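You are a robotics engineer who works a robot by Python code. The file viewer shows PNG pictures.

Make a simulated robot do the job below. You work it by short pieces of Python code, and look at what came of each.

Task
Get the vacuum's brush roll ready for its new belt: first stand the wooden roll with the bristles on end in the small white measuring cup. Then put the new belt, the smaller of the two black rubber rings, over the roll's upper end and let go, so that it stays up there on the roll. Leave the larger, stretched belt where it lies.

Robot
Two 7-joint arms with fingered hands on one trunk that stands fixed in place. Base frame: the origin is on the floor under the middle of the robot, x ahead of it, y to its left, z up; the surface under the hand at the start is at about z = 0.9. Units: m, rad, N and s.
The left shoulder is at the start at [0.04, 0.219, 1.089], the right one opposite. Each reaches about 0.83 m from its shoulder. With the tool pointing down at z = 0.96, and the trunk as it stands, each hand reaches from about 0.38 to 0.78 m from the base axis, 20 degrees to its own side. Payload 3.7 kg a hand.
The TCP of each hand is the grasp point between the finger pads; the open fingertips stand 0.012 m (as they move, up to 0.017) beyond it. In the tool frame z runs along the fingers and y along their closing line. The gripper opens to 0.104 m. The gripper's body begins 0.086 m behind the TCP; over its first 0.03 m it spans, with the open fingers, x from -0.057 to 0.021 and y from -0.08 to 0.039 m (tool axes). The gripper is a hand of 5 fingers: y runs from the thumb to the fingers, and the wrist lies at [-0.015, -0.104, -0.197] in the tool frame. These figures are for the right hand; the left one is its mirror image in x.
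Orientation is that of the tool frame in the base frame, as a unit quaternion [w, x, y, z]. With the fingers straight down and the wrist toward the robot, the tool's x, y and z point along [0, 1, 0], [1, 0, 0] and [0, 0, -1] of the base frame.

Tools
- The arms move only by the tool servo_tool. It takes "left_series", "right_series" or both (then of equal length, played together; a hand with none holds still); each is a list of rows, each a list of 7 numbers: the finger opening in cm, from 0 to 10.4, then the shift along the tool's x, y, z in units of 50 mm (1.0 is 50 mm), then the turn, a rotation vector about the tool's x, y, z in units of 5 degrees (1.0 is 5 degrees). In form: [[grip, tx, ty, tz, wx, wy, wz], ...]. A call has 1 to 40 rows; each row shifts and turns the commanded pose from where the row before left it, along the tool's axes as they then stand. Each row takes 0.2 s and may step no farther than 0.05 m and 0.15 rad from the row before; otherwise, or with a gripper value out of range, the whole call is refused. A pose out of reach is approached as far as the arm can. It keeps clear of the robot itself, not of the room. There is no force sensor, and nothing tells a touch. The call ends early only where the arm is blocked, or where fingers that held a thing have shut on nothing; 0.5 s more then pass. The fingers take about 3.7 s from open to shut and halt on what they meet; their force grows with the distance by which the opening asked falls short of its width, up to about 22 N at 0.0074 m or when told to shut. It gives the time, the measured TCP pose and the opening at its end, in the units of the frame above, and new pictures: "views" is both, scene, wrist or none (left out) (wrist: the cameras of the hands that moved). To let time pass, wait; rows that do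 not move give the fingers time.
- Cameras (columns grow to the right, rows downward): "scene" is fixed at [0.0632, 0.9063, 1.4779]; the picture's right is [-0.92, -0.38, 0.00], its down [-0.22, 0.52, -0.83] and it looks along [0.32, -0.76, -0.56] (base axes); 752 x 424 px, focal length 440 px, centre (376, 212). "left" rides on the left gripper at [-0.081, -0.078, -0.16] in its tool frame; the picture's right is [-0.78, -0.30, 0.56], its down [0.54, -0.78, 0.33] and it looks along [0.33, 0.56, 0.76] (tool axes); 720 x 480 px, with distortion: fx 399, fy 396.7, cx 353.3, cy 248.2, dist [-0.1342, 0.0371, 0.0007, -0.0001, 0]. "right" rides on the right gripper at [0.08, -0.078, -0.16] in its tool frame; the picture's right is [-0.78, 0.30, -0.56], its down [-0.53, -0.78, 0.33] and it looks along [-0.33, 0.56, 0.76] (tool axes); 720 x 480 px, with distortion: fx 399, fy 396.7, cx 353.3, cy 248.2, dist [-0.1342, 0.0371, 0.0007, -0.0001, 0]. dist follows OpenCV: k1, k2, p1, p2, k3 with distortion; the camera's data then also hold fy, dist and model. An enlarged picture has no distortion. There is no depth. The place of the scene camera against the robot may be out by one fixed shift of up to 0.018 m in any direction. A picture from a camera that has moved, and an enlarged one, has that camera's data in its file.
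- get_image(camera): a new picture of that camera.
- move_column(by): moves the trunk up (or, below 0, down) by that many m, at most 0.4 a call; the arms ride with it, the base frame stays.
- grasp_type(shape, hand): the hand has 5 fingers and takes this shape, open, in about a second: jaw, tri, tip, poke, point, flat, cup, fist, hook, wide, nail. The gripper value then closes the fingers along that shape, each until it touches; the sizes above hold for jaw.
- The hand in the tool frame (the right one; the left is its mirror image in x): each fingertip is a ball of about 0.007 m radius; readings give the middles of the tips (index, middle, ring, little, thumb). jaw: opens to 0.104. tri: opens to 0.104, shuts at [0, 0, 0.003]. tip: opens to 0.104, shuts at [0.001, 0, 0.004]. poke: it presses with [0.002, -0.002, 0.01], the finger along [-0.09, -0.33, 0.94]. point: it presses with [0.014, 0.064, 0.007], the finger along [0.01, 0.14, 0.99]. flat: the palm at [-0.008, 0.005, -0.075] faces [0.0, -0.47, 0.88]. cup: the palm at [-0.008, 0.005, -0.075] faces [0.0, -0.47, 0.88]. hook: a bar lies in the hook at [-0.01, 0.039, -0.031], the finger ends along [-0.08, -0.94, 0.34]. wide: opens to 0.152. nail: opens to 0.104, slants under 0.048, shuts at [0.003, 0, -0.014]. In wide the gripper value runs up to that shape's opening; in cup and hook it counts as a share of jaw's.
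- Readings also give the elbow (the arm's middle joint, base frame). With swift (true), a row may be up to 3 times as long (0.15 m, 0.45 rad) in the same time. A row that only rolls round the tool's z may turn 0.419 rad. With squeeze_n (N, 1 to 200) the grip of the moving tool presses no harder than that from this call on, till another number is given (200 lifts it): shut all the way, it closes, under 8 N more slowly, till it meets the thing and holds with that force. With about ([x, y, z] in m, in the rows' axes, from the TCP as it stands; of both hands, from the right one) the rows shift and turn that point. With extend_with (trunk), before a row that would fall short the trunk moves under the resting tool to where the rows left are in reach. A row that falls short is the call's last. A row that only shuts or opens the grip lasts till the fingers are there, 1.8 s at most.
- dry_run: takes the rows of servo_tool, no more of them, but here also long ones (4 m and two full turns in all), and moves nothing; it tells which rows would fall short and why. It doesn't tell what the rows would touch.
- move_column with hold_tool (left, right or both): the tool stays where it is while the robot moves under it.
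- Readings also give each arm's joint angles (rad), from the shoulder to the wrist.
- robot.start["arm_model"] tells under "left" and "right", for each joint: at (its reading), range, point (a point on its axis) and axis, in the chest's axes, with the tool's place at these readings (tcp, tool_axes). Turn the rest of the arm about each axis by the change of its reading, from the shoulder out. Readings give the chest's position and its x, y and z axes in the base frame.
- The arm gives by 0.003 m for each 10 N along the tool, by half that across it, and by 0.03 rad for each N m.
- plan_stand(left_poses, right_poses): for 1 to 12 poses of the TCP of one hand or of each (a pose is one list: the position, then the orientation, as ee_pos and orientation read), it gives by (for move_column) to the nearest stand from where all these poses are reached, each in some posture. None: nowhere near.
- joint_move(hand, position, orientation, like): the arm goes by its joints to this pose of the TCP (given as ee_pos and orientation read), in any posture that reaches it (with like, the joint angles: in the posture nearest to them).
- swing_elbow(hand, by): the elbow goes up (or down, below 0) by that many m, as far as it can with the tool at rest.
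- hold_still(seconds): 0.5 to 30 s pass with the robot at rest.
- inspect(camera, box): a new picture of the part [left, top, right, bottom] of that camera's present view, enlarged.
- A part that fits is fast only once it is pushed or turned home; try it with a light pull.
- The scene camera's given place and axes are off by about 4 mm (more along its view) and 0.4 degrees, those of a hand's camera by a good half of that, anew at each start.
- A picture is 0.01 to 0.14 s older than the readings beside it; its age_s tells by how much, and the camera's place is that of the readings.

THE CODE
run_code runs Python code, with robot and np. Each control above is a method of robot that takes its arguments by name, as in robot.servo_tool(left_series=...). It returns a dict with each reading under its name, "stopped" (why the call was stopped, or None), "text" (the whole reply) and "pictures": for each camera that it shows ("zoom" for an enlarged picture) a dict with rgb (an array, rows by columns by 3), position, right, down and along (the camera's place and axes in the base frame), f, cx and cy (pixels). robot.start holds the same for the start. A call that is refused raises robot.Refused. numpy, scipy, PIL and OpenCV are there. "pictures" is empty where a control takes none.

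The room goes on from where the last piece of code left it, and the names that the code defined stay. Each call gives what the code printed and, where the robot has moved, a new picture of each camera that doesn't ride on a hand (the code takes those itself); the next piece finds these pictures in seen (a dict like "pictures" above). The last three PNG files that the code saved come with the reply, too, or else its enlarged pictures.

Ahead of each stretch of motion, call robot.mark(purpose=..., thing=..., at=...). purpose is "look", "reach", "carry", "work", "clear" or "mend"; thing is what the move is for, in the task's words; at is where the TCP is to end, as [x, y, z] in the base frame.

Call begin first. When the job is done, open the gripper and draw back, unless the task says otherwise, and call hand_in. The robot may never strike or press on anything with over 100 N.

Request:
begin()

```text
The code runs in /workdir/runs/start0.
t: 0.0
left_ee_pos: [0.2909, 0.41, 1.2457]
left_orientation: [0.002, 0.707, 0.708, 0.0]
left_gripper_width: 0.1035
left_shape: jaw
left_fingertips: [[-0.0056, 0.0583, 0.0033], [0.011, 0.059, 0.0042], [0.0286, 0.06, 0.0003], [0.0427, 0.0567, -0.019], [0.0005, -0.0594, 0.0027]]
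left_joint angles: [0.541, 2.225, 0.188, 1.696, 2.222, -1.539, 0.215]
left_elbow: [-0.0455, 0.4688, 1.2709]
right_ee_pos: [0.4253, 0.0152, 1.1678]
right_orientation: [0.0, 0.707, 0.707, -0.001]
right_gripper_width: 0.1038
right_shape: jaw
right_fingertips: [[0.0062, 0.0575, 0.003], [-0.0106, 0.0586, 0.004], [-0.0282, 0.0596, -0.0007], [-0.0429, 0.0569, -0.0192], [0.0004, -0.0592, 0.003]]
right_joint angles: [2.3, 0.267, -1.511, 1.623, -1.485, 1.648, -1.778]
right_elbow: [0.2697, -0.2824, 1.2991]
trunk travel left (down, up): [-0.327, 0.145]
chest position: [0.0006, 0.0013, 1.0891]
chest axes: [[1.0, 0.0, -0.0002], [0.0, 1.0, -0.0017], [0.0002, 0.0017, 1.0]]
at 0 s; pictures: scene
```

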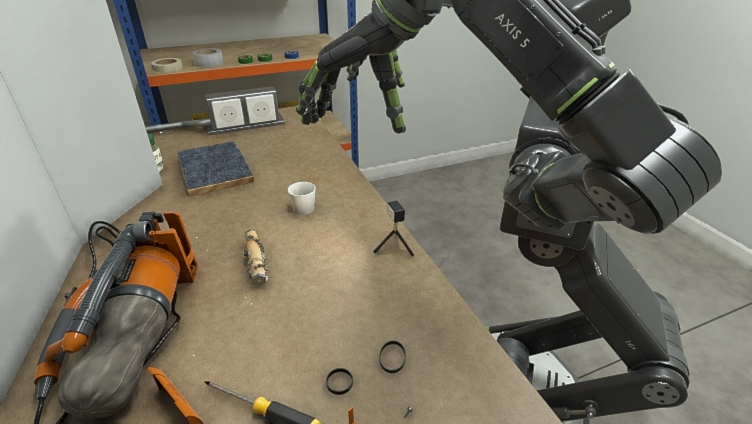

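```python
from PIL import Image
import cv2
print(robot.start.keys())
print(robot.start['arm_model'])
p=robot.start['pictures']['scene']
print({k:v for k,v in p.items() if k!='rgb'})
def save(p,name,scale=1):
    im=Image.fromarray(p['rgb'] if isinstance(p,dict) else p)
    if scale!=1: im=im.resize((int(im.width*scale),int(im.height*scale)),Image.LANCZOS)
    im.save(name)
L0=robot.get_image(camera='left')['pictures']['left']
R0=robot.get_image(camera='right')['pictures']['right']
S0=p
save(S0,'s.png',2);save(L0,'l.png',1.5);save(R0,'r.png',1.5)
print({k:v for k,v in L0.items() if k!='rgb'})
```

```text
dict_keys(['stopped', 'text', 't', 'left_ee_pos', 'left_orientation', 'left_gripper_width', 'left_shape', 'left_fingertips', 'left_joint angles', 'left_elbow', 'right_ee_pos', 'right_orientation', 'right_gripper_width', 'right_shape', 'right_fingertips', 'right_joint angles', 'right_elbow', 'trunk travel left (down, up)', 'chest position', 'chest axes', 'pictures', 'arm_model'])
{'left': {'at': [0.54035, 2.22495, 0.18902, 1.69559, 2.22111, -1.53903, 0.21485], 'range': [[-1.15192, 2.96706], [-0.40143, 2.56563], [-2.56563, 2.56563], [0.03491, 2.51327], [-2.86234, 2.86234], [-2.00713, 2.00713], [-3.00197, 3.00197]], 'point': [[0.0398, 0.1487, 0.0009], [0.0398, 0.2173, 0.001], [0.01, 0.2927, 0.0507], [-0.0443, 0.4664, 0.1796], [0.0262, 0.4618, 0.2443], [0.1852, 0.4194, 0.3564], [0.2184, 0.4195, 0.3125]], 'axis': [[0.0, -1.0, -0.0017], [0.8574, -0.0009, 0.5147], [0.3132, -0.7927, -0.5231], [0.5623, 0.5986, -0.5705], [-0.7984, 0.2133, -0.5631], [-0.169, -0.977, -0.1304], [-0.6029, -0.0022, 0.7978]], 'slides': [False, False, False, False, False, False, False], 'tcp': [0.2899, 0.4049, 0.1593], 'tool_axes': [[-0.0012, 1.0, 0.0019], [1.0, 0.0012, 0.0014], [0.0014, 0.0019, -1.0]]},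 'right': {'at': [2.30087, 0.26669, -1.51163, 1.62333, -1.4851, 1.64707, -1.77849], 'range': [[-1.15192, 2.96706], [-0.40143, 2.56563], [-2.56563, 2.56563], [0.03491, 2.51327], [-2.86234, 2.86234], [-2.00713, 2.00713], [-3.00197, 3.00197]], 'point': [[0.0398, -0.1525, 0.0003], [0.0398, -0.221, 0.0002], [0.1082, -0.2462, 0.0614], [0.2709, -0.2857, 0.2086], [0.2965, -0.1986, 0.2392], [0.3201, -0.0045, 0.2765], [0.3532, -0.0044, 0.2326]], 'axis': [[0.0, -1.0, -0.0017], [0.6671, 0.0013, -0.745], [0.7187, -0.2647, 0.643], [-0.6775, -0.0584, 0.7332], [0.1185, 0.9751, 0.1872], [-0.7812, 0.208, -0.5886], [0.6021, 0.0019, -0.7984]], 'slides': [False, False, False, False, False, False, False], 'tcp': [0.4246, 0.011, 0.0793], 'tool_axes': [[0.0003, 1.0, 0.0026], [1.0, -0.0003, 0.0004], [0.0004, 0.0026, -1.0]]}}
{'position': array([0.0632, 0.9063, 1.4779]), 'right': array([-0.9242, -0.382 ,  0.    ]), 'down': array([-0.2151,  0.5204, -0.8264]), 'along': array([ 0.3156, -0.7637, -0.5631]), 'f': 439.7, 'cx': 376.0, 'cy': 212.0, 'age_s': 0.105}
{'position': array([0.2131, 0.3297, 1.406 ]), 'right': array([-0.2942, -0.7774, -0.556 ]), 'down': array([-0.7773,  0.5331, -0.3341]), 'along': array([ 0.5562,  0.3339, -0.761 ]), 'f': 399.0, 'cx': 353.3, 'cy': 248.2, 'fy': 396.7, 'dist': array([-1.342e-01,  3.710e-02,  7.000e-04, -1.000e-04,  0.000e+00]), 'model': 'radial', 'age_s': 0.116}
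at 0 s; pictures: s.png, l.png, r.png
```

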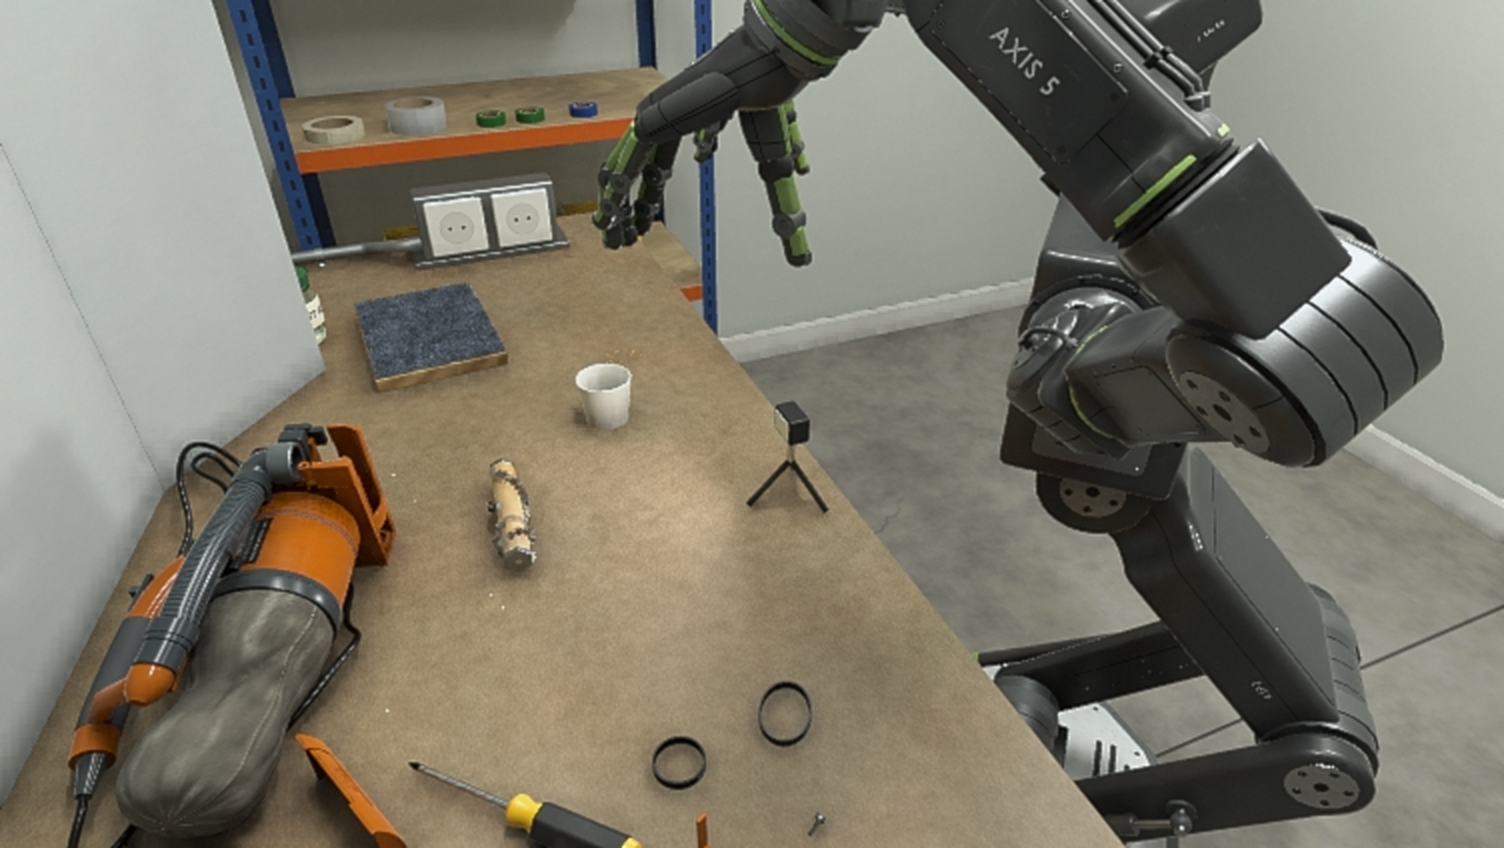

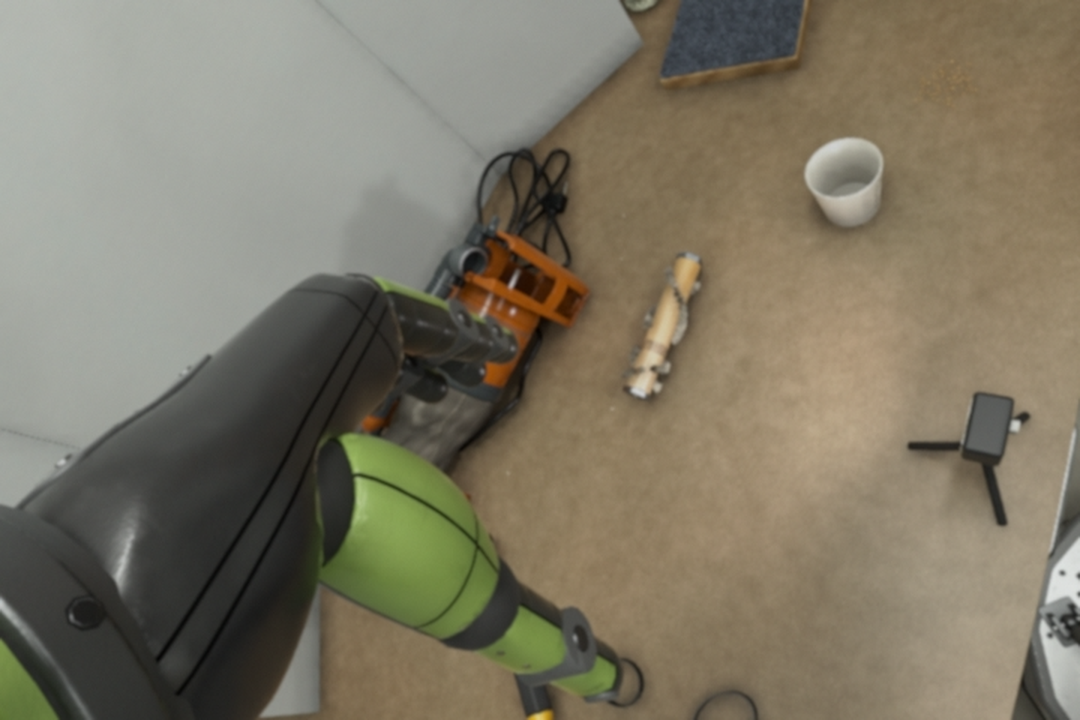

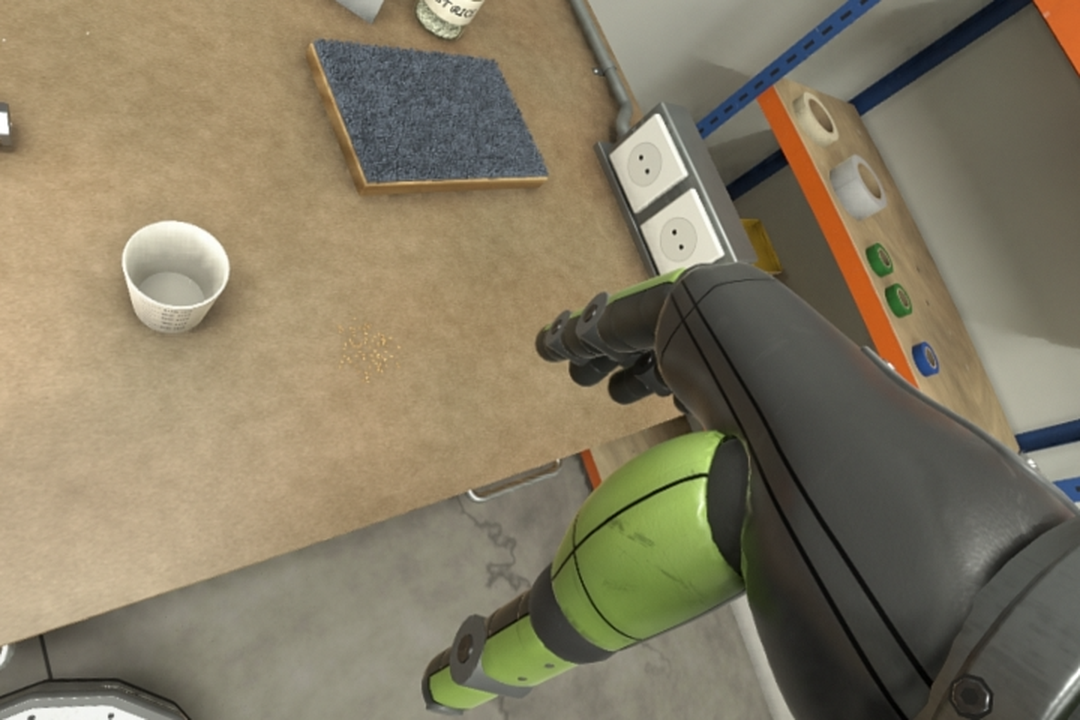

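```python
def zoom(cam,box):
    return robot.inspect(camera=cam,box=box)['pictures']['zoom']
Zroll=zoom('scene',[215,220,295,295]); Zcup=zoom('scene',[270,170,335,225]); Zrings=zoom('scene',[310,330,420,405])
save(Zroll,'a.png');save(Zcup,'b.png');save(Zrings,'c.png')
for z in (Zroll,Zcup,Zrings): print(z['rgb'].shape,{k:v for k,v in z.items() if k!='rgb'})
```

```text
(424, 752, 3) {'position': array([0.0632, 0.9063, 1.4779]), 'right': array([-0.9242, -0.382 ,  0.    ]), 'down': array([-0.2151,  0.5204, -0.8264]), 'along': array([ 0.3156, -0.7637, -0.5631]), 'f': 2485.6, 'cx': 1060.1, 'cy': -45.2, 'age_s': 0.105}
(424, 752, 3) {'position': array([0.0632, 0.9063, 1.4779]), 'right': array([-0.9242, -0.382 ,  0.    ]), 'down': array([-0.2151,  0.5204, -0.8264]), 'along': array([ 0.3156, -0.7637, -0.5631]), 'f': 3389.5, 'cx': 942.6, 'cy': 323.8, 'age_s': 0.105}
(424, 752, 3) {'position': array([0.0632, 0.9063, 1.4779]), 'right': array([-0.9242, -0.382 ,  0.    ]), 'down': array([-0.2151,  0.5204, -0.8264]), 'along': array([ 0.3156, -0.7637, -0.5631]), 'f': 2485.6, 'cx': 438.2, 'cy': -667.1, 'age_s': 0.105}
at 0 s; pictures: a.png, b.png, c.png
```

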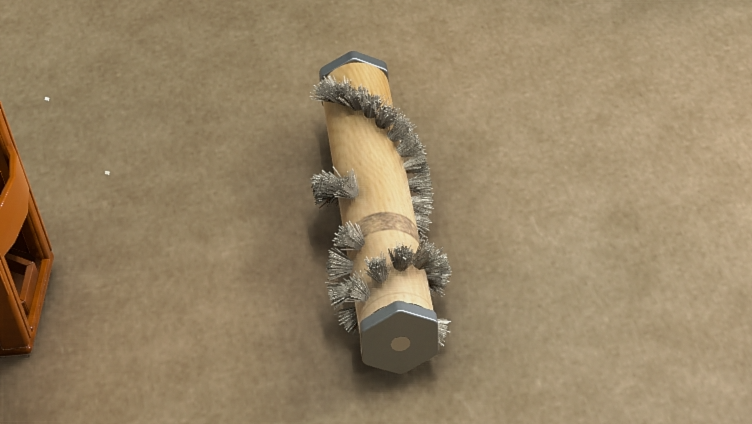

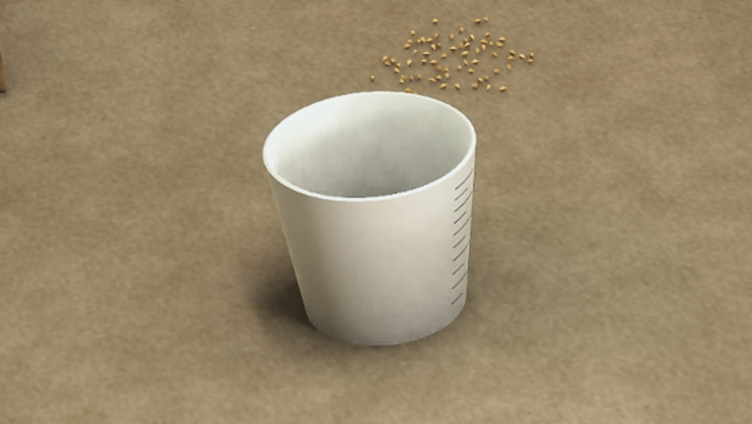

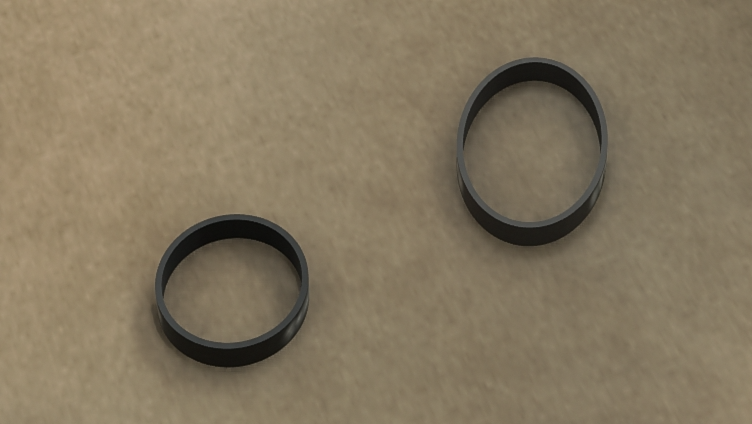

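```python
ZLroll=zoom('left',[390,155,500,280]); ZLcup=zoom('left',[520,80,605,160]); ZRcup=zoom('right',[65,135,170,235])
save(ZLroll,'a.png');save(ZLcup,'b.png');save(ZRcup,'c.png')
for z in (ZLroll,ZLcup,ZRcup): print(z['rgb'].shape,{k:v for k,v in z.items() if k!='rgb'})
```

```text
(482, 720, 3) {'position': array([0.2131, 0.3297, 1.406 ]), 'right': array([-0.2942, -0.7774, -0.556 ]), 'down': array([-0.7773,  0.5331, -0.3341]), 'along': array([ 0.5562,  0.3339, -0.761 ]), 'f': 1492.7, 'cx': 9.4, 'cy': 360.1, 'age_s': 0.116}
(482, 720, 3) {'position': array([0.2131, 0.3297, 1.406 ]), 'right': array([-0.2942, -0.7774, -0.556 ]), 'down': array([-0.7773,  0.5331, -0.3341]), 'along': array([ 0.5562,  0.3339, -0.761 ]), 'f': 2102.2, 'cx': -809.5, 'cy': 964.2, 'age_s': 0.116}
(482, 720, 3) {'position': array([0.3475, 0.0948, 1.3284]), 'right': array([ 0.2963, -0.7743,  0.5591]), 'down': array([-0.7771, -0.5358, -0.3302]), 'along': array([ 0.5553, -0.3367, -0.7605]), 'f': 1751.8, 'cx': 1459.6, 'cy': 542.3, 'age_s': 0.107}
at 0 s; pictures: a.png, b.png, c.png
```

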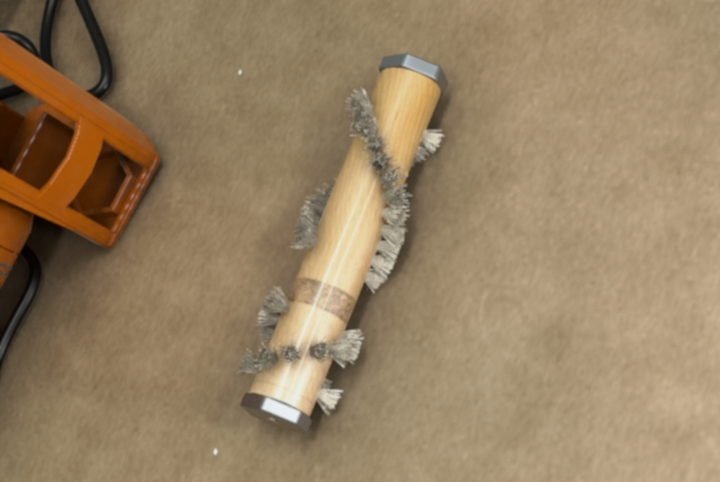

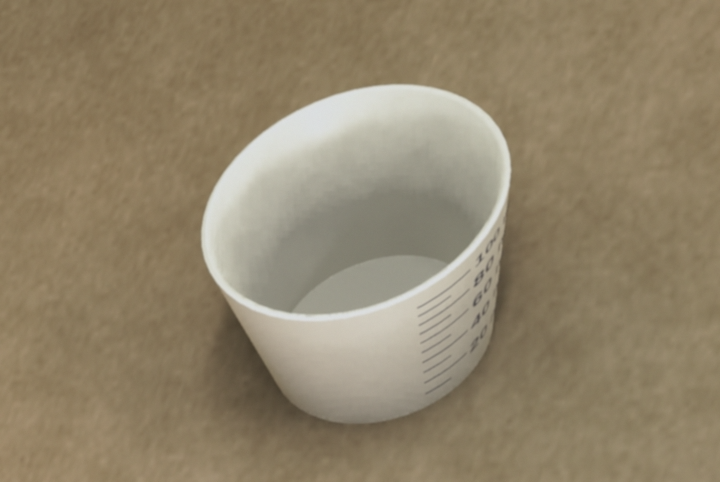

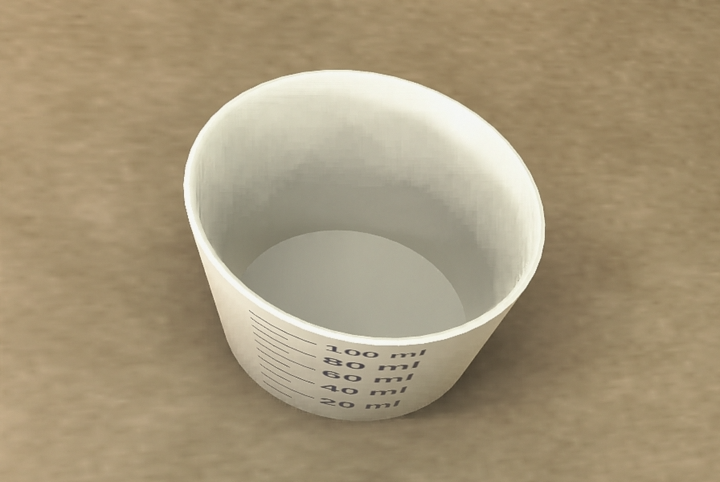

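```python
from scipy.optimize import least_squares
from scipy.spatial.transform import Rotation as Rot
def ray(p,u,v):
    if 'dist' in p:
        K=np.array([[p['f'],0,p['cx']],[0,p['fy'],p['cy']],[0,0,1]])
        x,y=cv2.undistortPoints(np.array([[[u,v]]],float),K,np.array(p['dist']))[0,0]
    else:
        x=(u-p['cx'])/p['f'];y=(v-p['cy'])/p.get('fy',p['f'])
    d=np.array(p['along'])+x*np.array(p['right'])+y*np.array(p['down'])
    return np.array(p['position']),d/np.linalg.norm(d)
def onz(p,u,v,z):
    o,d=ray(p,u,v); return o+d*(z-o[2])/d[2]
def proj(p,X):
    X=np.atleast_2d(X)-np.array(p['position'])
    c=np.stack([X@p['right'],X@p['down'],X@p['along']],1)
    if 'dist' in p:
        K=np.array([[p['f'],0,p['cx']],[0,p['fy'],p['cy']],[0,0,1]])
        return cv2.projectPoints(c,np.zeros(3),np.zeros(3),K,np.array(p['dist']))[0][:,0]
    return np.stack([p['cx']+p['f']*c[:,0]/c[:,2],p['cy']+p['f']*c[:,1]/c[:,2]],1)
def tri(obs):
    A=np.zeros((3,3));b=np.zeros(3);rs=[]
    for p,u,v in obs:
        o,d=ray(p,u,v);M=np.eye(3)-np.outer(d,d);A+=M;b+=M@o;rs.append((o,M))
    X=np.linalg.solve(A,b)
    return X,[round(float(np.linalg.norm(M@(X-o))),4) for o,M in rs]
np.set_printoptions(precision=4,suppress=True)
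print('speck',tri([(Zroll,47,99),(ZLroll,240,72)]))
print('roll near end ctr',tri([(Zroll,400.5,344),(ZLroll,273,419)]))
print('roll far top corner',tri([(Zroll,354,51),(ZLroll,407,54)]))
rimS=[(264,154),(477,140),(380,91),(350,201),(300,108),(440,100),(290,188),(430,187)]
rimL=[(202,240),(511,170),(400,84),(310,320),(270,127),(480,106),(420,291),(230,297)]
rimR=[(184,190),(545,230),(335,69),(390,344),(230,100),(480,125),(260,306),(500,311)]
def fitcirc(obs,x0):
    def res(x):
        r=[]
        for p,pts in obs:
            for u,v in pts:
                r.append(np.linalg.norm(onz(p,u,v,x[2])[:2]-x[:2])-x[3])
        return r
    s=least_squares(res,x0);return s.x,np.abs(s.fun).max()
print(fitcirc([(ZLcup,rimL),(ZRcup,rimR)],[.45,.1,.96,.03]))
print(fitcirc([(ZLcup,rimL),(ZRcup,rimR),(Zcup,rimS)],[.45,.1,.96,.03]))
print(fitcirc([(ZRcup,rimR),(Zcup,rimS)],[.45,.1,.96,.03]))
for z in (0.9,0.91):
  print([onz(Zrings,u,v,z) for u,v in [(155,285),(309,278),(236,214),(228,348)]])
  print([onz(Zrings,u,v,z) for u,v in [(457,148),(608,143),(534,57),(530,227)]])
```

```text
speck (array([0.637 , 0.402 , 0.9353]), [0.0205, 0.0205])
roll near end ctr (array([0.4746, 0.4491, 0.9317]), [0.0036, 0.0036])
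roll far top corner (array([0.5676, 0.34  , 0.9453]), [0.0042, 0.0042])
(array([-8.6673, -3.1671,  1.357 ,  9.5711]), np.float64(0.0031753621494736706))
(array([0.5332, 0.1878, 0.9637, 0.0312]), np.float64(0.009176509186329746))
(array([0.5366, 0.1829, 0.962 , 0.0313]), np.float64(0.007978903113321587))
[array([0.2856, 0.5641, 0.9   ]), array([0.2489, 0.5467, 0.9   ]), array([0.2755, 0.5363, 0.9   ]), array([0.2595, 0.5733, 0.9   ])]
[array([0.2281, 0.4934, 0.9   ]), array([0.1898, 0.4757, 0.9   ]), array([0.2194, 0.4557, 0.9   ]), array([0.2003, 0.5096, 0.9   ])]
[array([0.2817, 0.57  , 0.91  ]), array([0.2456, 0.5529, 0.91  ]), array([0.2719, 0.5427, 0.91  ]), array([0.2561, 0.5791, 0.91  ])]
[array([0.2253, 0.5006, 0.91  ]), array([0.1876, 0.4832, 0.91  ]), array([0.2167, 0.4635, 0.91  ]), array([0.1979, 0.5165, 0.91  ])]
at 0 s; pictures: none, as the robot has not moved
```

```python
ZLrings=zoom('left',[390,420,520,480])
ZLtri=zoom('left',[595,250,700,360]); ZStri=zoom('scene',[365,195,425,262])
save(ZLrings,'a.png');save(ZLtri,'b.png');save(ZStri,'c.png')
for z in (0.95,0.955,0.96,0.965,0.97):
    out=[]
    for p,pts in [(ZLcup,rimL),(ZRcup,rimR),(Zcup,rimS)]:
        P=np.array([onz(p,u,v,z)[:2] for u,v in pts])
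        s=least_squares(lambda x:np.linalg.norm(P-x[:2],axis=1)-x[2],[*P.mean(0),.03])
        out.append((s.x,round(np.abs(s.fun).max(),4)))
    print(z,out)
```

```text
0.95 [(array([0.5388, 0.1907, 0.0312]), np.float64(0.0003)), (array([0.5361, 0.1844, 0.0314]), np.float64(0.0011)), (array([0.5542, 0.1676, 0.0318]), np.float64(0.0006))]
0.955 [(array([0.5352, 0.1922, 0.0308]), np.float64(0.0003)), (array([0.5336, 0.1832, 0.031 ]), np.float64(0.0011)), (array([0.5496, 0.1746, 0.0315]), np.float64(0.0006))]
0.96 [(array([0.5316, 0.1937, 0.0305]), np.float64(0.0003)), (array([0.5312, 0.182 , 0.0306]), np.float64(0.001)), (array([0.5449, 0.1816, 0.0312]), np.float64(0.0006))]
0.965 [(array([0.5281, 0.1953, 0.0301]), np.float64(0.0003)), (array([0.5287, 0.1808, 0.0302]), np.float64(0.001)), (array([0.5403, 0.1886, 0.0309]), np.float64(0.0006))]
0.97 [(array([0.5245, 0.1968, 0.0298]), np.float64(0.0003)), (array([0.5262, 0.1796, 0.0298]), np.float64(0.001)), (array([0.5356, 0.1956, 0.0306]), np.float64(0.0006))]
at 0 s; pictures: a.png, b.png, c.png
```

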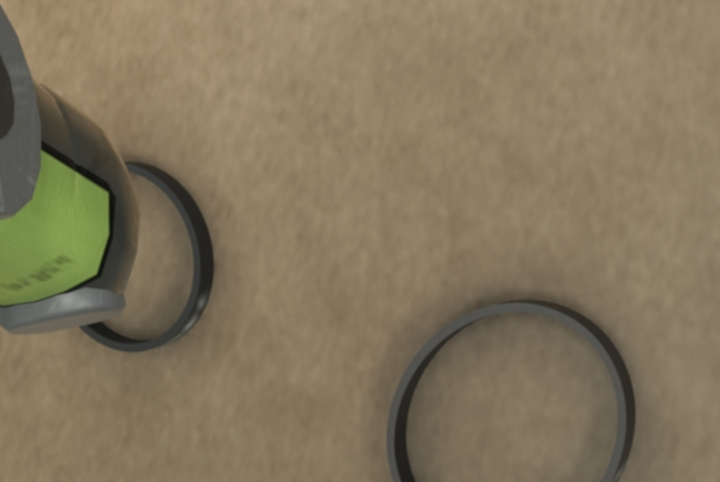

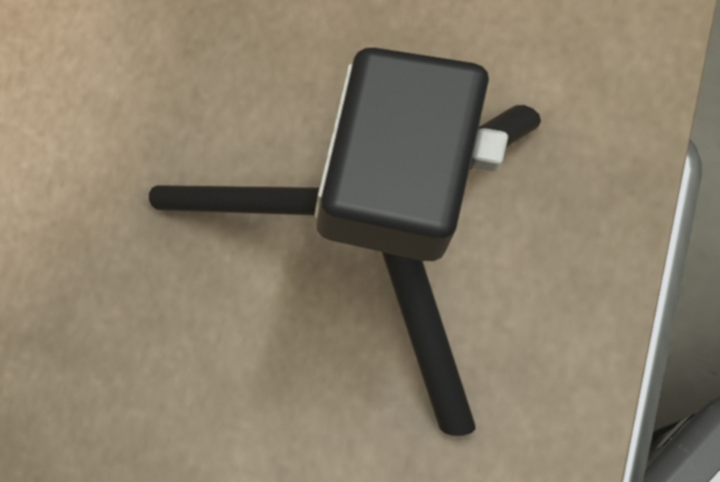

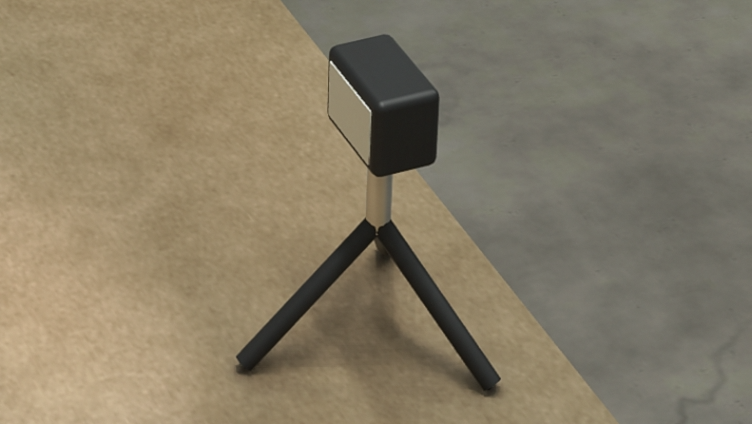

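```python
ZLs=zoom('left',[600,25,665,80]); ZRs=zoom('right',[215,205,280,265]); ZSs=zoom('scene',[295,165,330,190])
save(ZLs,'a.png');save(ZRs,'b.png');save(ZSs,'c.png')
print('speck',tri([(Zroll,107,173),(ZLroll,240,72)]))
print('foot',tri([(ZStri,244,361),(ZLtri,157,197)]))
print('foot',tri([(ZStri,491,385),(ZLtri,457,427)]))
```

```text
speck (array([0.6352, 0.4006, 0.9131]), [0.0046, 0.0046])
foot (array([0.3224, 0.2814, 0.9198]), [0.0029, 0.0029])
foot (array([0.2477, 0.2613, 0.9189]), [0.0027, 0.0027])
at 0 s; pictures: a.png, b.png, c.png
```

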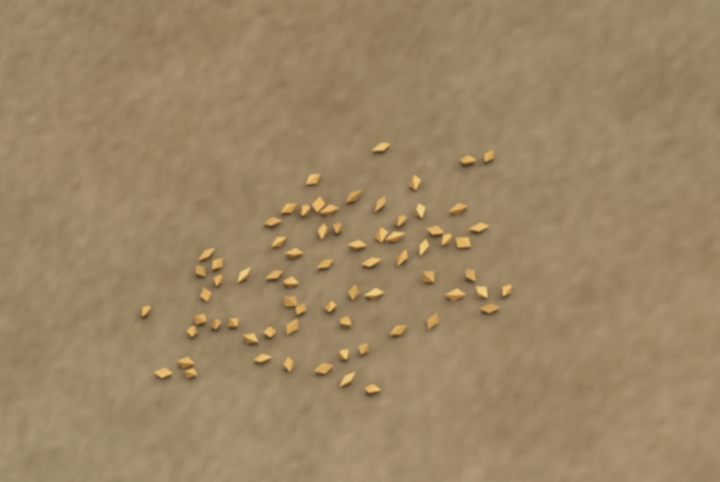

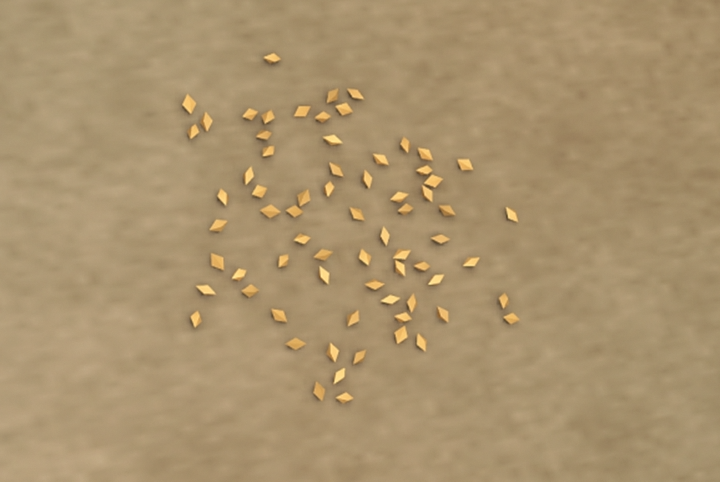

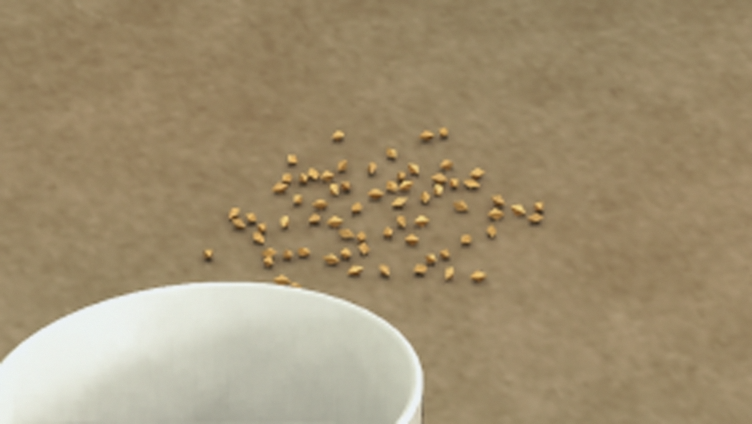

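```python
ZLc=zoom('left',[425,0,550,70]); ZRc=zoom('right',[195,15,375,140]); ZSc=zoom('scene',[170,135,262,200])
save(ZLc,'a.png');save(ZRc,'b.png');save(ZSc,'c.png')
```

```text
at 0 s; pictures: a.png, b.png, c.png
```

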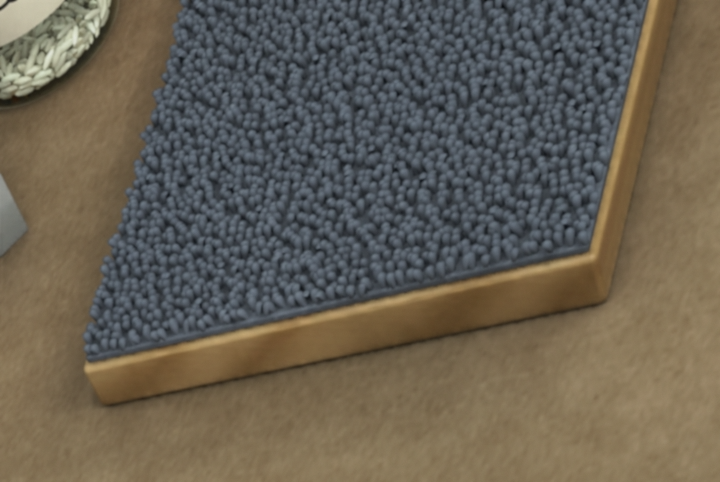

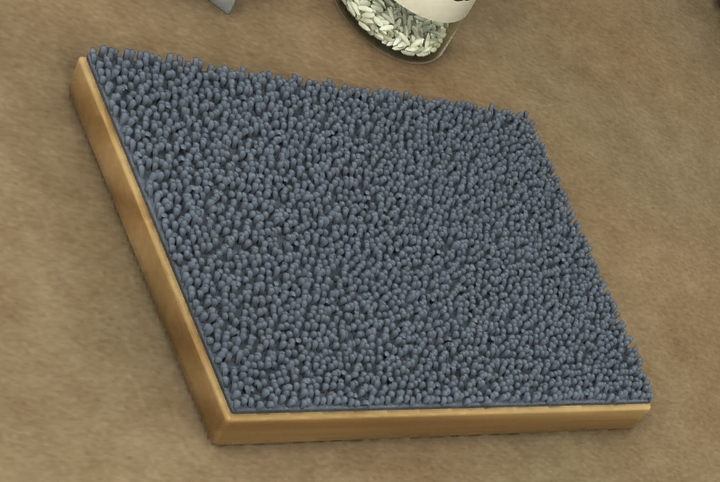

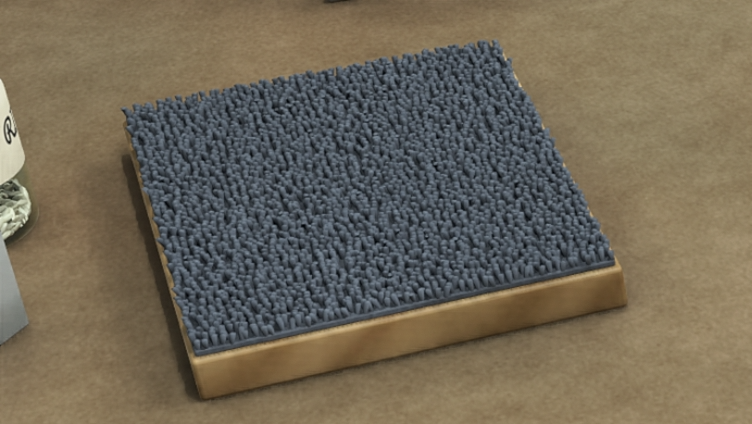

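```python
ZSh=zoom('scene',[270,0,450,145])
st=robot.start
def qR(q): return Rot.from_quat([q[1],q[2],q[3],q[0]]).as_matrix()
def Rq(R):
    q=Rot.from_matrix(R).as_quat(); return [float(q[3]),float(q[0]),float(q[1]),float(q[2])]
def tipsW(st,h): return np.array(st[h+'_ee_pos'])+np.array(st[h+'_fingertips'])@qR(st[h+'_orientation']).T
im=ZSh['rgb'].copy()
for h in('left','right'):
  for u,v in proj(ZSh,tipsW(st,h)): cv2.circle(im,(int(u),int(v)),3,(255,0,0),-1)
save(im,'a.png',2)
print(proj(ZSh,tipsW(st,'left')),proj(ZSh,tipsW(st,'right')))
```

```text
[[268.6929 347.9075]
 [250.518  362.5131]
 [229.034  368.5283]
 [215.8332 340.1821]
 [500.0087 392.0102]] [[357.8259 238.6768]
 [365.6775 233.3952]
 [373.6805 220.7337]
 [383.9651 192.2118]
 [504.2466 255.2929]]
at 0 s; pictures: a.png
```

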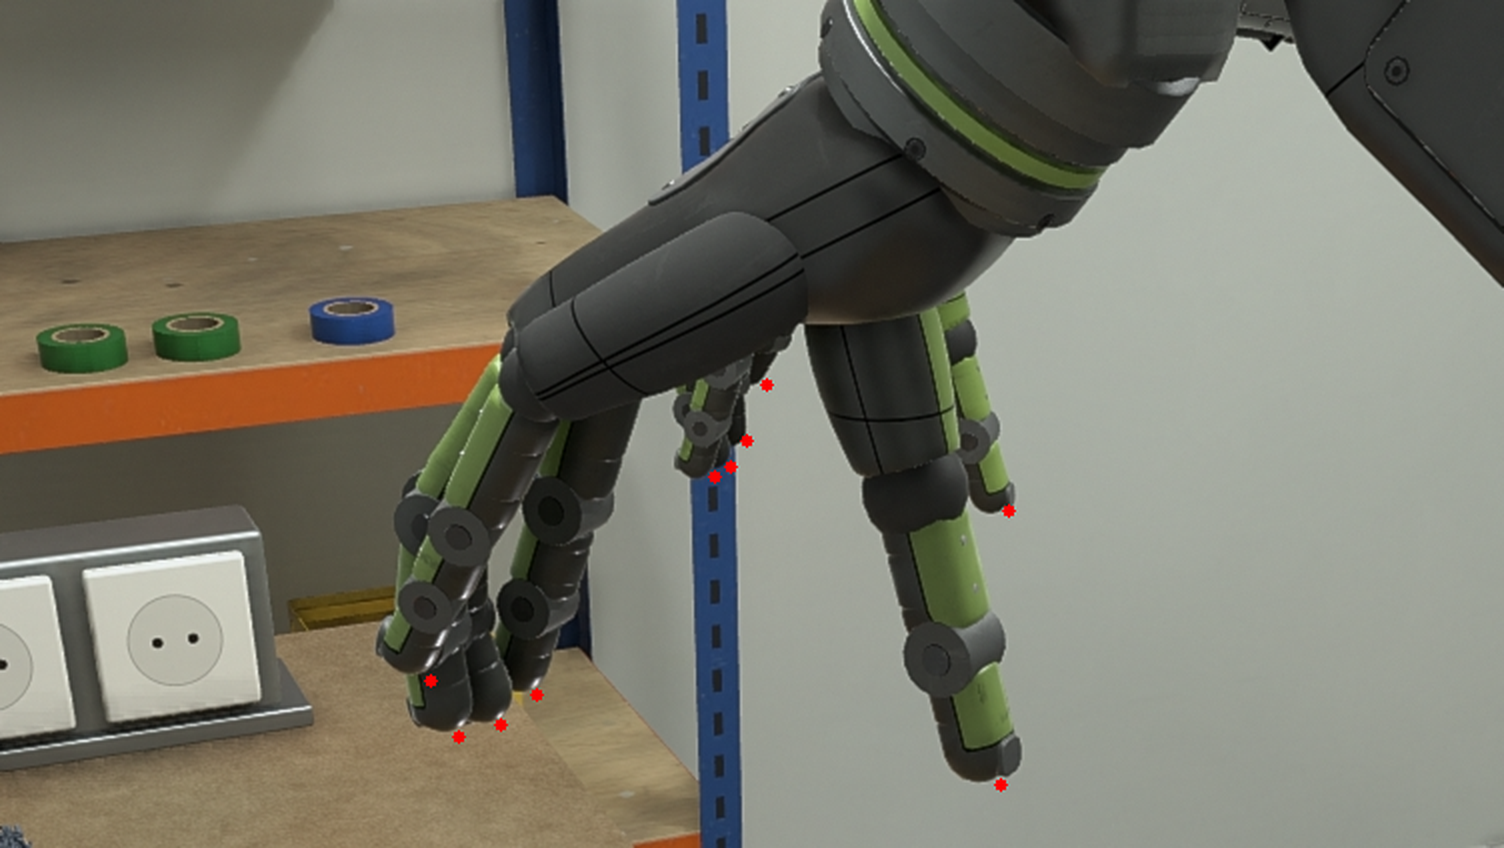

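```python
def adj(p,d):
    q=dict(p);R=Rot.from_rotvec(d[3:6]).as_matrix()
    q['position']=np.array(p['position'])+d[:3]
    for k in('right','down','along'): q[k]=R@np.array(p[k])
    return q
LM=[ # (obs, height above table or None)
 ([('L',ZLs,381,147),('R',ZRs,511,214),('S',ZSs,338,135)],0.001),
 ([('L',ZLs,489,156),('R',ZRs,511,319),('S',ZSs,444,132)],0.001),
 ([('L',ZLs,145,311),('R',ZRs,272,58),('S',ZSs,208,254)],0.001),
 ([('L',ZLs,372,389),('R',ZRs,196,319),('S',ZSs,478,276)],0.001),
 ([('L',ZLc,604,301),('R',ZRc,215,445),('S',ZSc,627,305)],0.0),
 ([('L',ZLc,106,405),('R',ZRc,70,91),('S',ZSc,203,400)],0.0),
 ([('S',Zroll,107,173),('L',ZLroll,240,72)],0.0005),
 ([('S',ZStri,244,361),('L',ZLtri,157,197)],0.005),
 ([('S',ZStri,491,385),('L',ZLtri,457,427)],0.005),
 ([('S',Zroll,400.5,344),('L',ZLroll,273,419)],None),
]
tl=tipsW(st,'left');tr=tipsW(st,'right')
KN=[(tl[4],980/2,750/2),(tl[2],220,351.5),(tl[3],205,323.5),(tl[1],242,347.5),(tr[4],496,247.5),(tr[0],347.5,230)]
def res(x):
    D={'S':x[0:6],'L':x[6:12],'R':x[12:18]};zt=x[18];cup=x[19:23];P=x[23:].reshape(-1,3)
    r=list(x[0:3]/0.010)+list(x[3:6]/0.005)+list(x[6:9]/0.0025)+list(x[9:12]/0.004)+list(x[12:15]/0.0025)+list(x[15:18]/0.004)+[(zt-0.9)/0.01]
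    for (obs,h),X in zip(LM,P):
        for c,p,u,v in obs: r+=list((proj(adj(p,D[c]),X)[0]-[u,v])/p['f']/0.0008)
        if h is not None: r.append((X[2]-zt-h)/0.001)
    for X,u,v in KN: r+=list((proj(adj(ZSh,D['S']),X)[0]-[u,v])/ZSh['f']/0.003)
    for c,p,pts in [('L',ZLcup,rimL),('R',ZRcup,rimR),('S',Zcup,rimS)]:
        q=adj(p,D[c])
        for u,v in pts: r.append((np.linalg.norm(onz(q,u,v,cup[2])[:2]-cup[:2])-cup[3])/0.001)
    return np.array(r)
x0=np.r_[np.zeros(18),0.9,.535,.187,.955,.031,np.concatenate([tri([(p,u,v) for c,p,u,v in o])[0] for o,h in LM])]
s=least_squares(res,x0,x_scale=0.01);x=s.x
print(s.cost,x[:6],x[6:12],x[12:18],x[18],x[19:23]);print(x[23:].reshape(-1,3))
sd=np.sqrt(np.diag(np.linalg.inv(s.jac.T@s.jac)));print(sd[:23])
DS,DL,DR=x[:6],x[6:12],x[12:18]
```

```text
9.364006322195538 [-0.004   0.0057 -0.0036 -0.0009  0.0054 -0.0037] [-0.0023 -0.0022  0.0013 -0.0065 -0.0012 -0.0017] [ 0.0027  0.0026 -0.0026  0.0016 -0.0004  0.0009] 0.8988237966656661 [0.5351 0.1859 0.955  0.031 ]
[[0.6066 0.0282 0.8997]
 [0.591  0.0205 0.8996]
 [0.6067 0.071  0.8998]
 [0.5629 0.0605 0.8997]
 [0.7161 0.1247 0.8988]
 [0.8195 0.2443 0.8992]
 [0.6401 0.3953 0.8997]
 [0.3215 0.2734 0.9041]
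 [0.2444 0.2527 0.9035]
 [0.4763 0.4456 0.9189]]
[0.0027 0.0038 0.0025 0.0024 0.0024 0.0025 0.0016 0.0018 0.0017 0.0026
 0.0025 0.0024 0.0015 0.0022 0.0017 0.0035 0.0029 0.0028 0.0028 0.0021
 0.0021 0.0023 0.0003]
at 0 s; pictures: none, as the robot has not moved
```

```python
ZT=0.899
aS=lambda p:adj(p,DS); aL=lambda p:adj(p,DL); aR=lambda p:adj(p,DR)
q=aL(ZLroll);qs=aS(Zroll)
print('far top',tri([(qs,354,51),(q,407,54)]))
for z in (0.915,0.919):
  print(z,'L',[onz(q,u,v,z) for u,v in [(379,72),(441,92),(247,392),(313,414),(299,277),(355,303)]])
  print(z,'S',[onz(qs,u,v,z) for u,v in [(321,85),(388,80),(340,205),(415,205)]])
for z in (0.908,0.91):
  P=np.array([onz(aS(Zrings),u,v,z) for u,v in [(155,285),(309,278),(236,214),(228,348)]]);print(P,P.mean(0),np.linalg.norm(P[0]-P[1]),np.linalg.norm(P[2]-P[3]))
  P=np.array([onz(aS(Zrings),u,v,z) for u,v in [(457,148),(608,143),(534,57),(530,227)]]);print(P,P.mean(0),np.linalg.norm(P[0]-P[1]),np.linalg.norm(P[2]-P[3]))
print(onz(aS(Zrings),228,367,ZT),onz(aS(Zrings),228,343,.909))
print([onz(aL(ZLrings),u,v,.909) for u,v in [(135,162),(201,265),(128,351)]])
# cup bottom
for p,pts in [(aS(Zcup),[(310,322),(380,346),(440,333),(465,305)]),(aR(ZRcup),[(240,365),(290,405),(360,421),(430,406)]),(aL(ZLcup),[(295,404),(355,423),(430,404),(485,352)])]:
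    print([np.linalg.norm(onz(p,u,v,ZT)[:2]-[.5351,.1859]).round(4) for u,v in pts])
Z1=zoom('left',[410,225,460,275]);Z2=zoom('left',[430,162,480,212]);Z3=zoom('scene',[235,250,280,288])
save(Z1,'a.png');save(Z2,'b.png');save(Z3,'c.png')
```

```text
far top (array([0.5713, 0.3336, 0.9324]), [0.0003, 0.0003])
0.915 L [array([0.5854, 0.3464, 0.915 ]), array([0.5606, 0.3313, 0.915 ]), array([0.4945, 0.451 , 0.915 ]), array([0.4715, 0.4321, 0.915 ]), array([0.5254, 0.4125, 0.915 ]), array([0.5021, 0.3987, 0.915 ])]
0.915 S [array([0.5861, 0.3375, 0.915 ]), array([0.565 , 0.3254, 0.915 ]), array([0.5386, 0.3919, 0.915 ]), array([0.5146, 0.382 , 0.915 ])]
0.919 L [array([0.5824, 0.3462, 0.919 ]), array([0.5577, 0.3313, 0.919 ]), array([0.4922, 0.45  , 0.919 ]), array([0.4694, 0.4313, 0.919 ]), array([0.5229, 0.4118, 0.919 ]), array([0.4998, 0.3982, 0.919 ])]
0.919 S [array([0.5823, 0.3416, 0.919 ]), array([0.5614, 0.3296, 0.919 ]), array([0.5351, 0.3957, 0.919 ]), array([0.5113, 0.3857, 0.919 ])]
[[0.2725 0.5759 0.908 ]
 [0.2366 0.5588 0.908 ]
 [0.2626 0.5486 0.908 ]
 [0.2471 0.585  0.908 ]] [0.2547 0.5671 0.908 ] 0.039790273422499176 0.039515578193397016
[[0.2162 0.5067 0.908 ]
 [0.1786 0.4894 0.908 ]
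 [0.2075 0.4697 0.908 ]
 [0.189  0.5225 0.908 ]] [0.1978 0.4971 0.908 ] 0.041363378057253285 0.05599431266204858
[[0.2718 0.5771 0.91  ]
 [0.236  0.5601 0.91  ]
 [0.2619 0.5499 0.91  ]
 [0.2464 0.5861 0.91  ]] [0.254  0.5683 0.91  ] 0.039649758465997116 0.039376033292761826
[[0.2156 0.5081 0.91  ]
 [0.1782 0.4908 0.91  ]
 [0.207  0.4713 0.91  ]
 [0.1885 0.5239 0.91  ]] [0.1973 0.4985 0.91  ] 0.041217307855453626 0.055796574930404325
[0.2477 0.5846 0.899 ] [0.2474 0.5843 0.909 ]
[array([0.2721, 0.5557, 0.909 ]), array([0.2471, 0.5489, 0.909 ]), array([0.2367, 0.574 , 0.909 ])]
[np.float64(0.024), np.float64(0.0232), np.float64(0.0244), np.float64(0.024)]
[np.float64(0.0237), np.float64(0.0237), np.float64(0.0238), np.float64(0.0246)]
[np.float64(0.0234), np.float64(0.0232), np.float64(0.0234), np.float64(0.024)]
at 0 s; pictures: a.png, b.png, c.png
```

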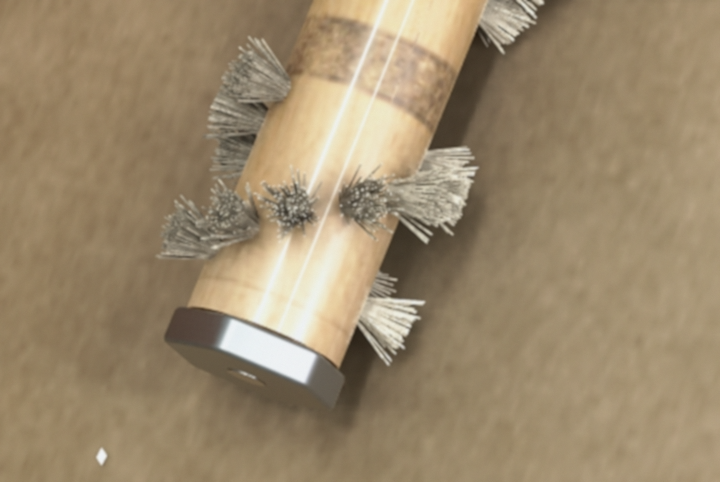

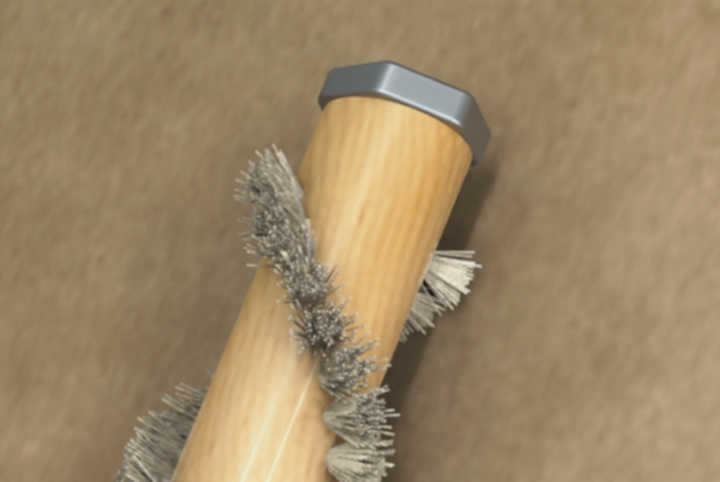

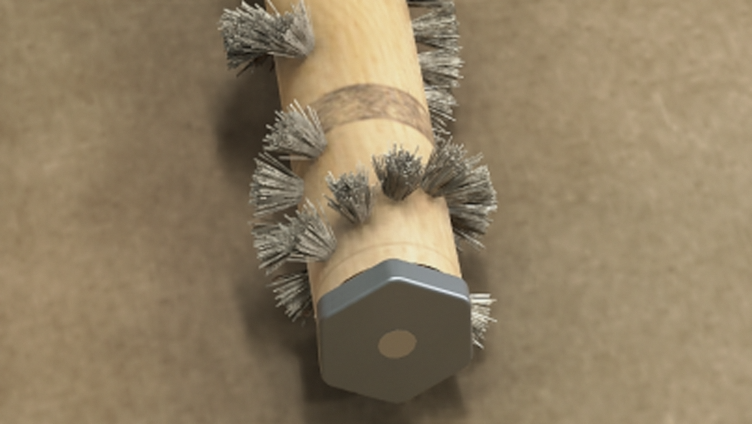

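```python
# fit cylinder axis from silhouette points
sil=[(aL(Z2),[(321,110),(305,148),(240,298),(178,470),(472,165),(440,245),(392,360)]),
     (aL(Z1),[(190,300),(203,272),(305,25),(342,365),(385,255),(440,115),(470,45)]),
     (aS(Z3),[(281,90),(314,290),(413,30),(428,115),(457,255)])]
def linedist(o,d,A,B):
    n=np.cross(d,B-A);return abs((A-o)@n)/np.linalg.norm(n)
def res2(x):
    A,B,r=x[:3],x[3:6],x[6];out=[]
    for p,pts in sil:
        for u,v in pts: out.append(linedist(*ray(p,u,v),A,B)-r)
    for u,v in [(325,112),(390,92)]: out.append(linedist(*ray(qs,u,v),A,B)-r)
    out+=list(A-[0.4763,0.4456,0.9189]); out+=list((B-[0.5713,0.3336,0.918])*0.3)
    return out
s=least_squares(res2,[0.4763,0.4456,0.9189,0.5713,0.3336,0.918,.013]);print(s.x,np.abs(s.fun).max())
A,B,rr=s.x[:3],s.x[3:6],s.x[6];ax=(B-A)/np.linalg.norm(B-A);print(np.linalg.norm(B-A),ax)
side=np.cross([0,0,1],ax);side/=np.linalg.norm(side);up=np.cross(ax,side);print(side,up)
def oncyl(p,u,v,r):
    o,d=ray(p,u,v);o2=o-A;op=o2-ax*(o2@ax);dp=d-ax*(d@ax)
    a=dp@dp;b=op@dp;c=op@op-r*r;disc=b*b-a*c
    t=(-b-np.sqrt(max(disc,0)))/a;X=o2+t*d
    return round(X@ax,4),round(np.degrees(np.arctan2(X@side,X@up))),round(np.linalg.norm(X-ax*(X@ax)),4)
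print('row1 tips (s, angle from top toward fingers side)',[oncyl(aL(Z2),u,v,.021) for u,v in [(255,170),(262,228),(295,280),(320,325),(355,365),(380,412),(380,460)]])
print('row2',[oncyl(aL(Z2),u,v,.021) for u,v in [(475,270),(185,395),(135,440)]])
print('near',[oncyl(aL(Z1),u,v,.021) for u,v in [(408,330),(165,235),(290,205),(365,202),(465,185),(235,55)]])
print('scene',[oncyl(qs,u,v,.021) for u,v in [(313,90),(340,90),(365,100),(390,115),(410,130),(425,160),(430,185),(345,182),(315,188)]])
print('vac',[onz(q,u,v,z) for u,v,z in [(160,160,.9),(108,246,.9),(160,160,.93)]], tri([(qs,50,255),(q,158,160)]))
print('tripod top',tri([(aS(ZStri),385,70),(aL(ZLtri),405,140)]))
```

```text
[0.4761 0.4454 0.9191 0.5726 0.3347 0.9191 0.0119] 0.0007991013651597444
0.14685021851819302 [ 0.6571 -0.7538  0.0003]
[ 0.7538  0.6571 -0.    ] [-0.0002  0.0002  1.    ]
row1 tips (s, angle from top toward fingers side) [(np.float64(0.1243), 28, np.float64(0.021)), (np.float64(0.1142), 10, np.float64(0.021)), (np.float64(0.1069), -14, np.float64(0.021)), (np.float64(0.1014), -30, np.float64(0.021)), (np.float64(0.0979), -49, np.float64(0.021)), (np.float64(0.0936), -68, np.float64(0.021)), (np.float64(0.0875), -78, np.float64(0.021))]
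row2 [(np.float64(0.1215), -90, np.float64(0.021)), (np.float64(0.086), 14, np.float64(0.021)), (np.float64(0.0787), 35, np.float64(0.021))]
near [(np.float64(0.0133), -92, np.float64(0.021)), (np.float64(0.0131), 34, np.float64(0.021)), (np.float64(0.0219), -20, np.float64(0.021)), (np.float64(0.0264), -46, np.float64(0.021)), (np.float64(0.0361), -91, np.float64(0.021)), (np.float64(0.0423), 38, np.float64(0.021))]
scene [(np.float64(0.1243), 43, np.float64(0.021)), (np.float64(0.1144), 14, np.float64(0.021)), (np.float64(0.1052), -7, np.float64(0.021)), (np.float64(0.097), -29, np.float64(0.021)), (np.float64(0.0923), -49, np.float64(0.021)), (np.float64(0.0796), -63, np.float64(0.021)), (np.float64(0.0652), -63, np.float64(0.021)), (np.float64(0.0635), 23, np.float64(0.021)), (np.float64(0.0759), 63, np.float64(0.021))]
vac [array([0.6257, 0.4443, 0.9   ]), array([0.6029, 0.4822, 0.9   ]), array([0.6011, 0.4374, 0.93  ])] (array([0.6219, 0.4438, 0.9058]), [0.0003, 0.0003])
tripod top (array([0.2883, 0.2409, 1.0047]), [0.0001, 0.0001])
at 0 s; pictures: none, as the robot has not moved
```

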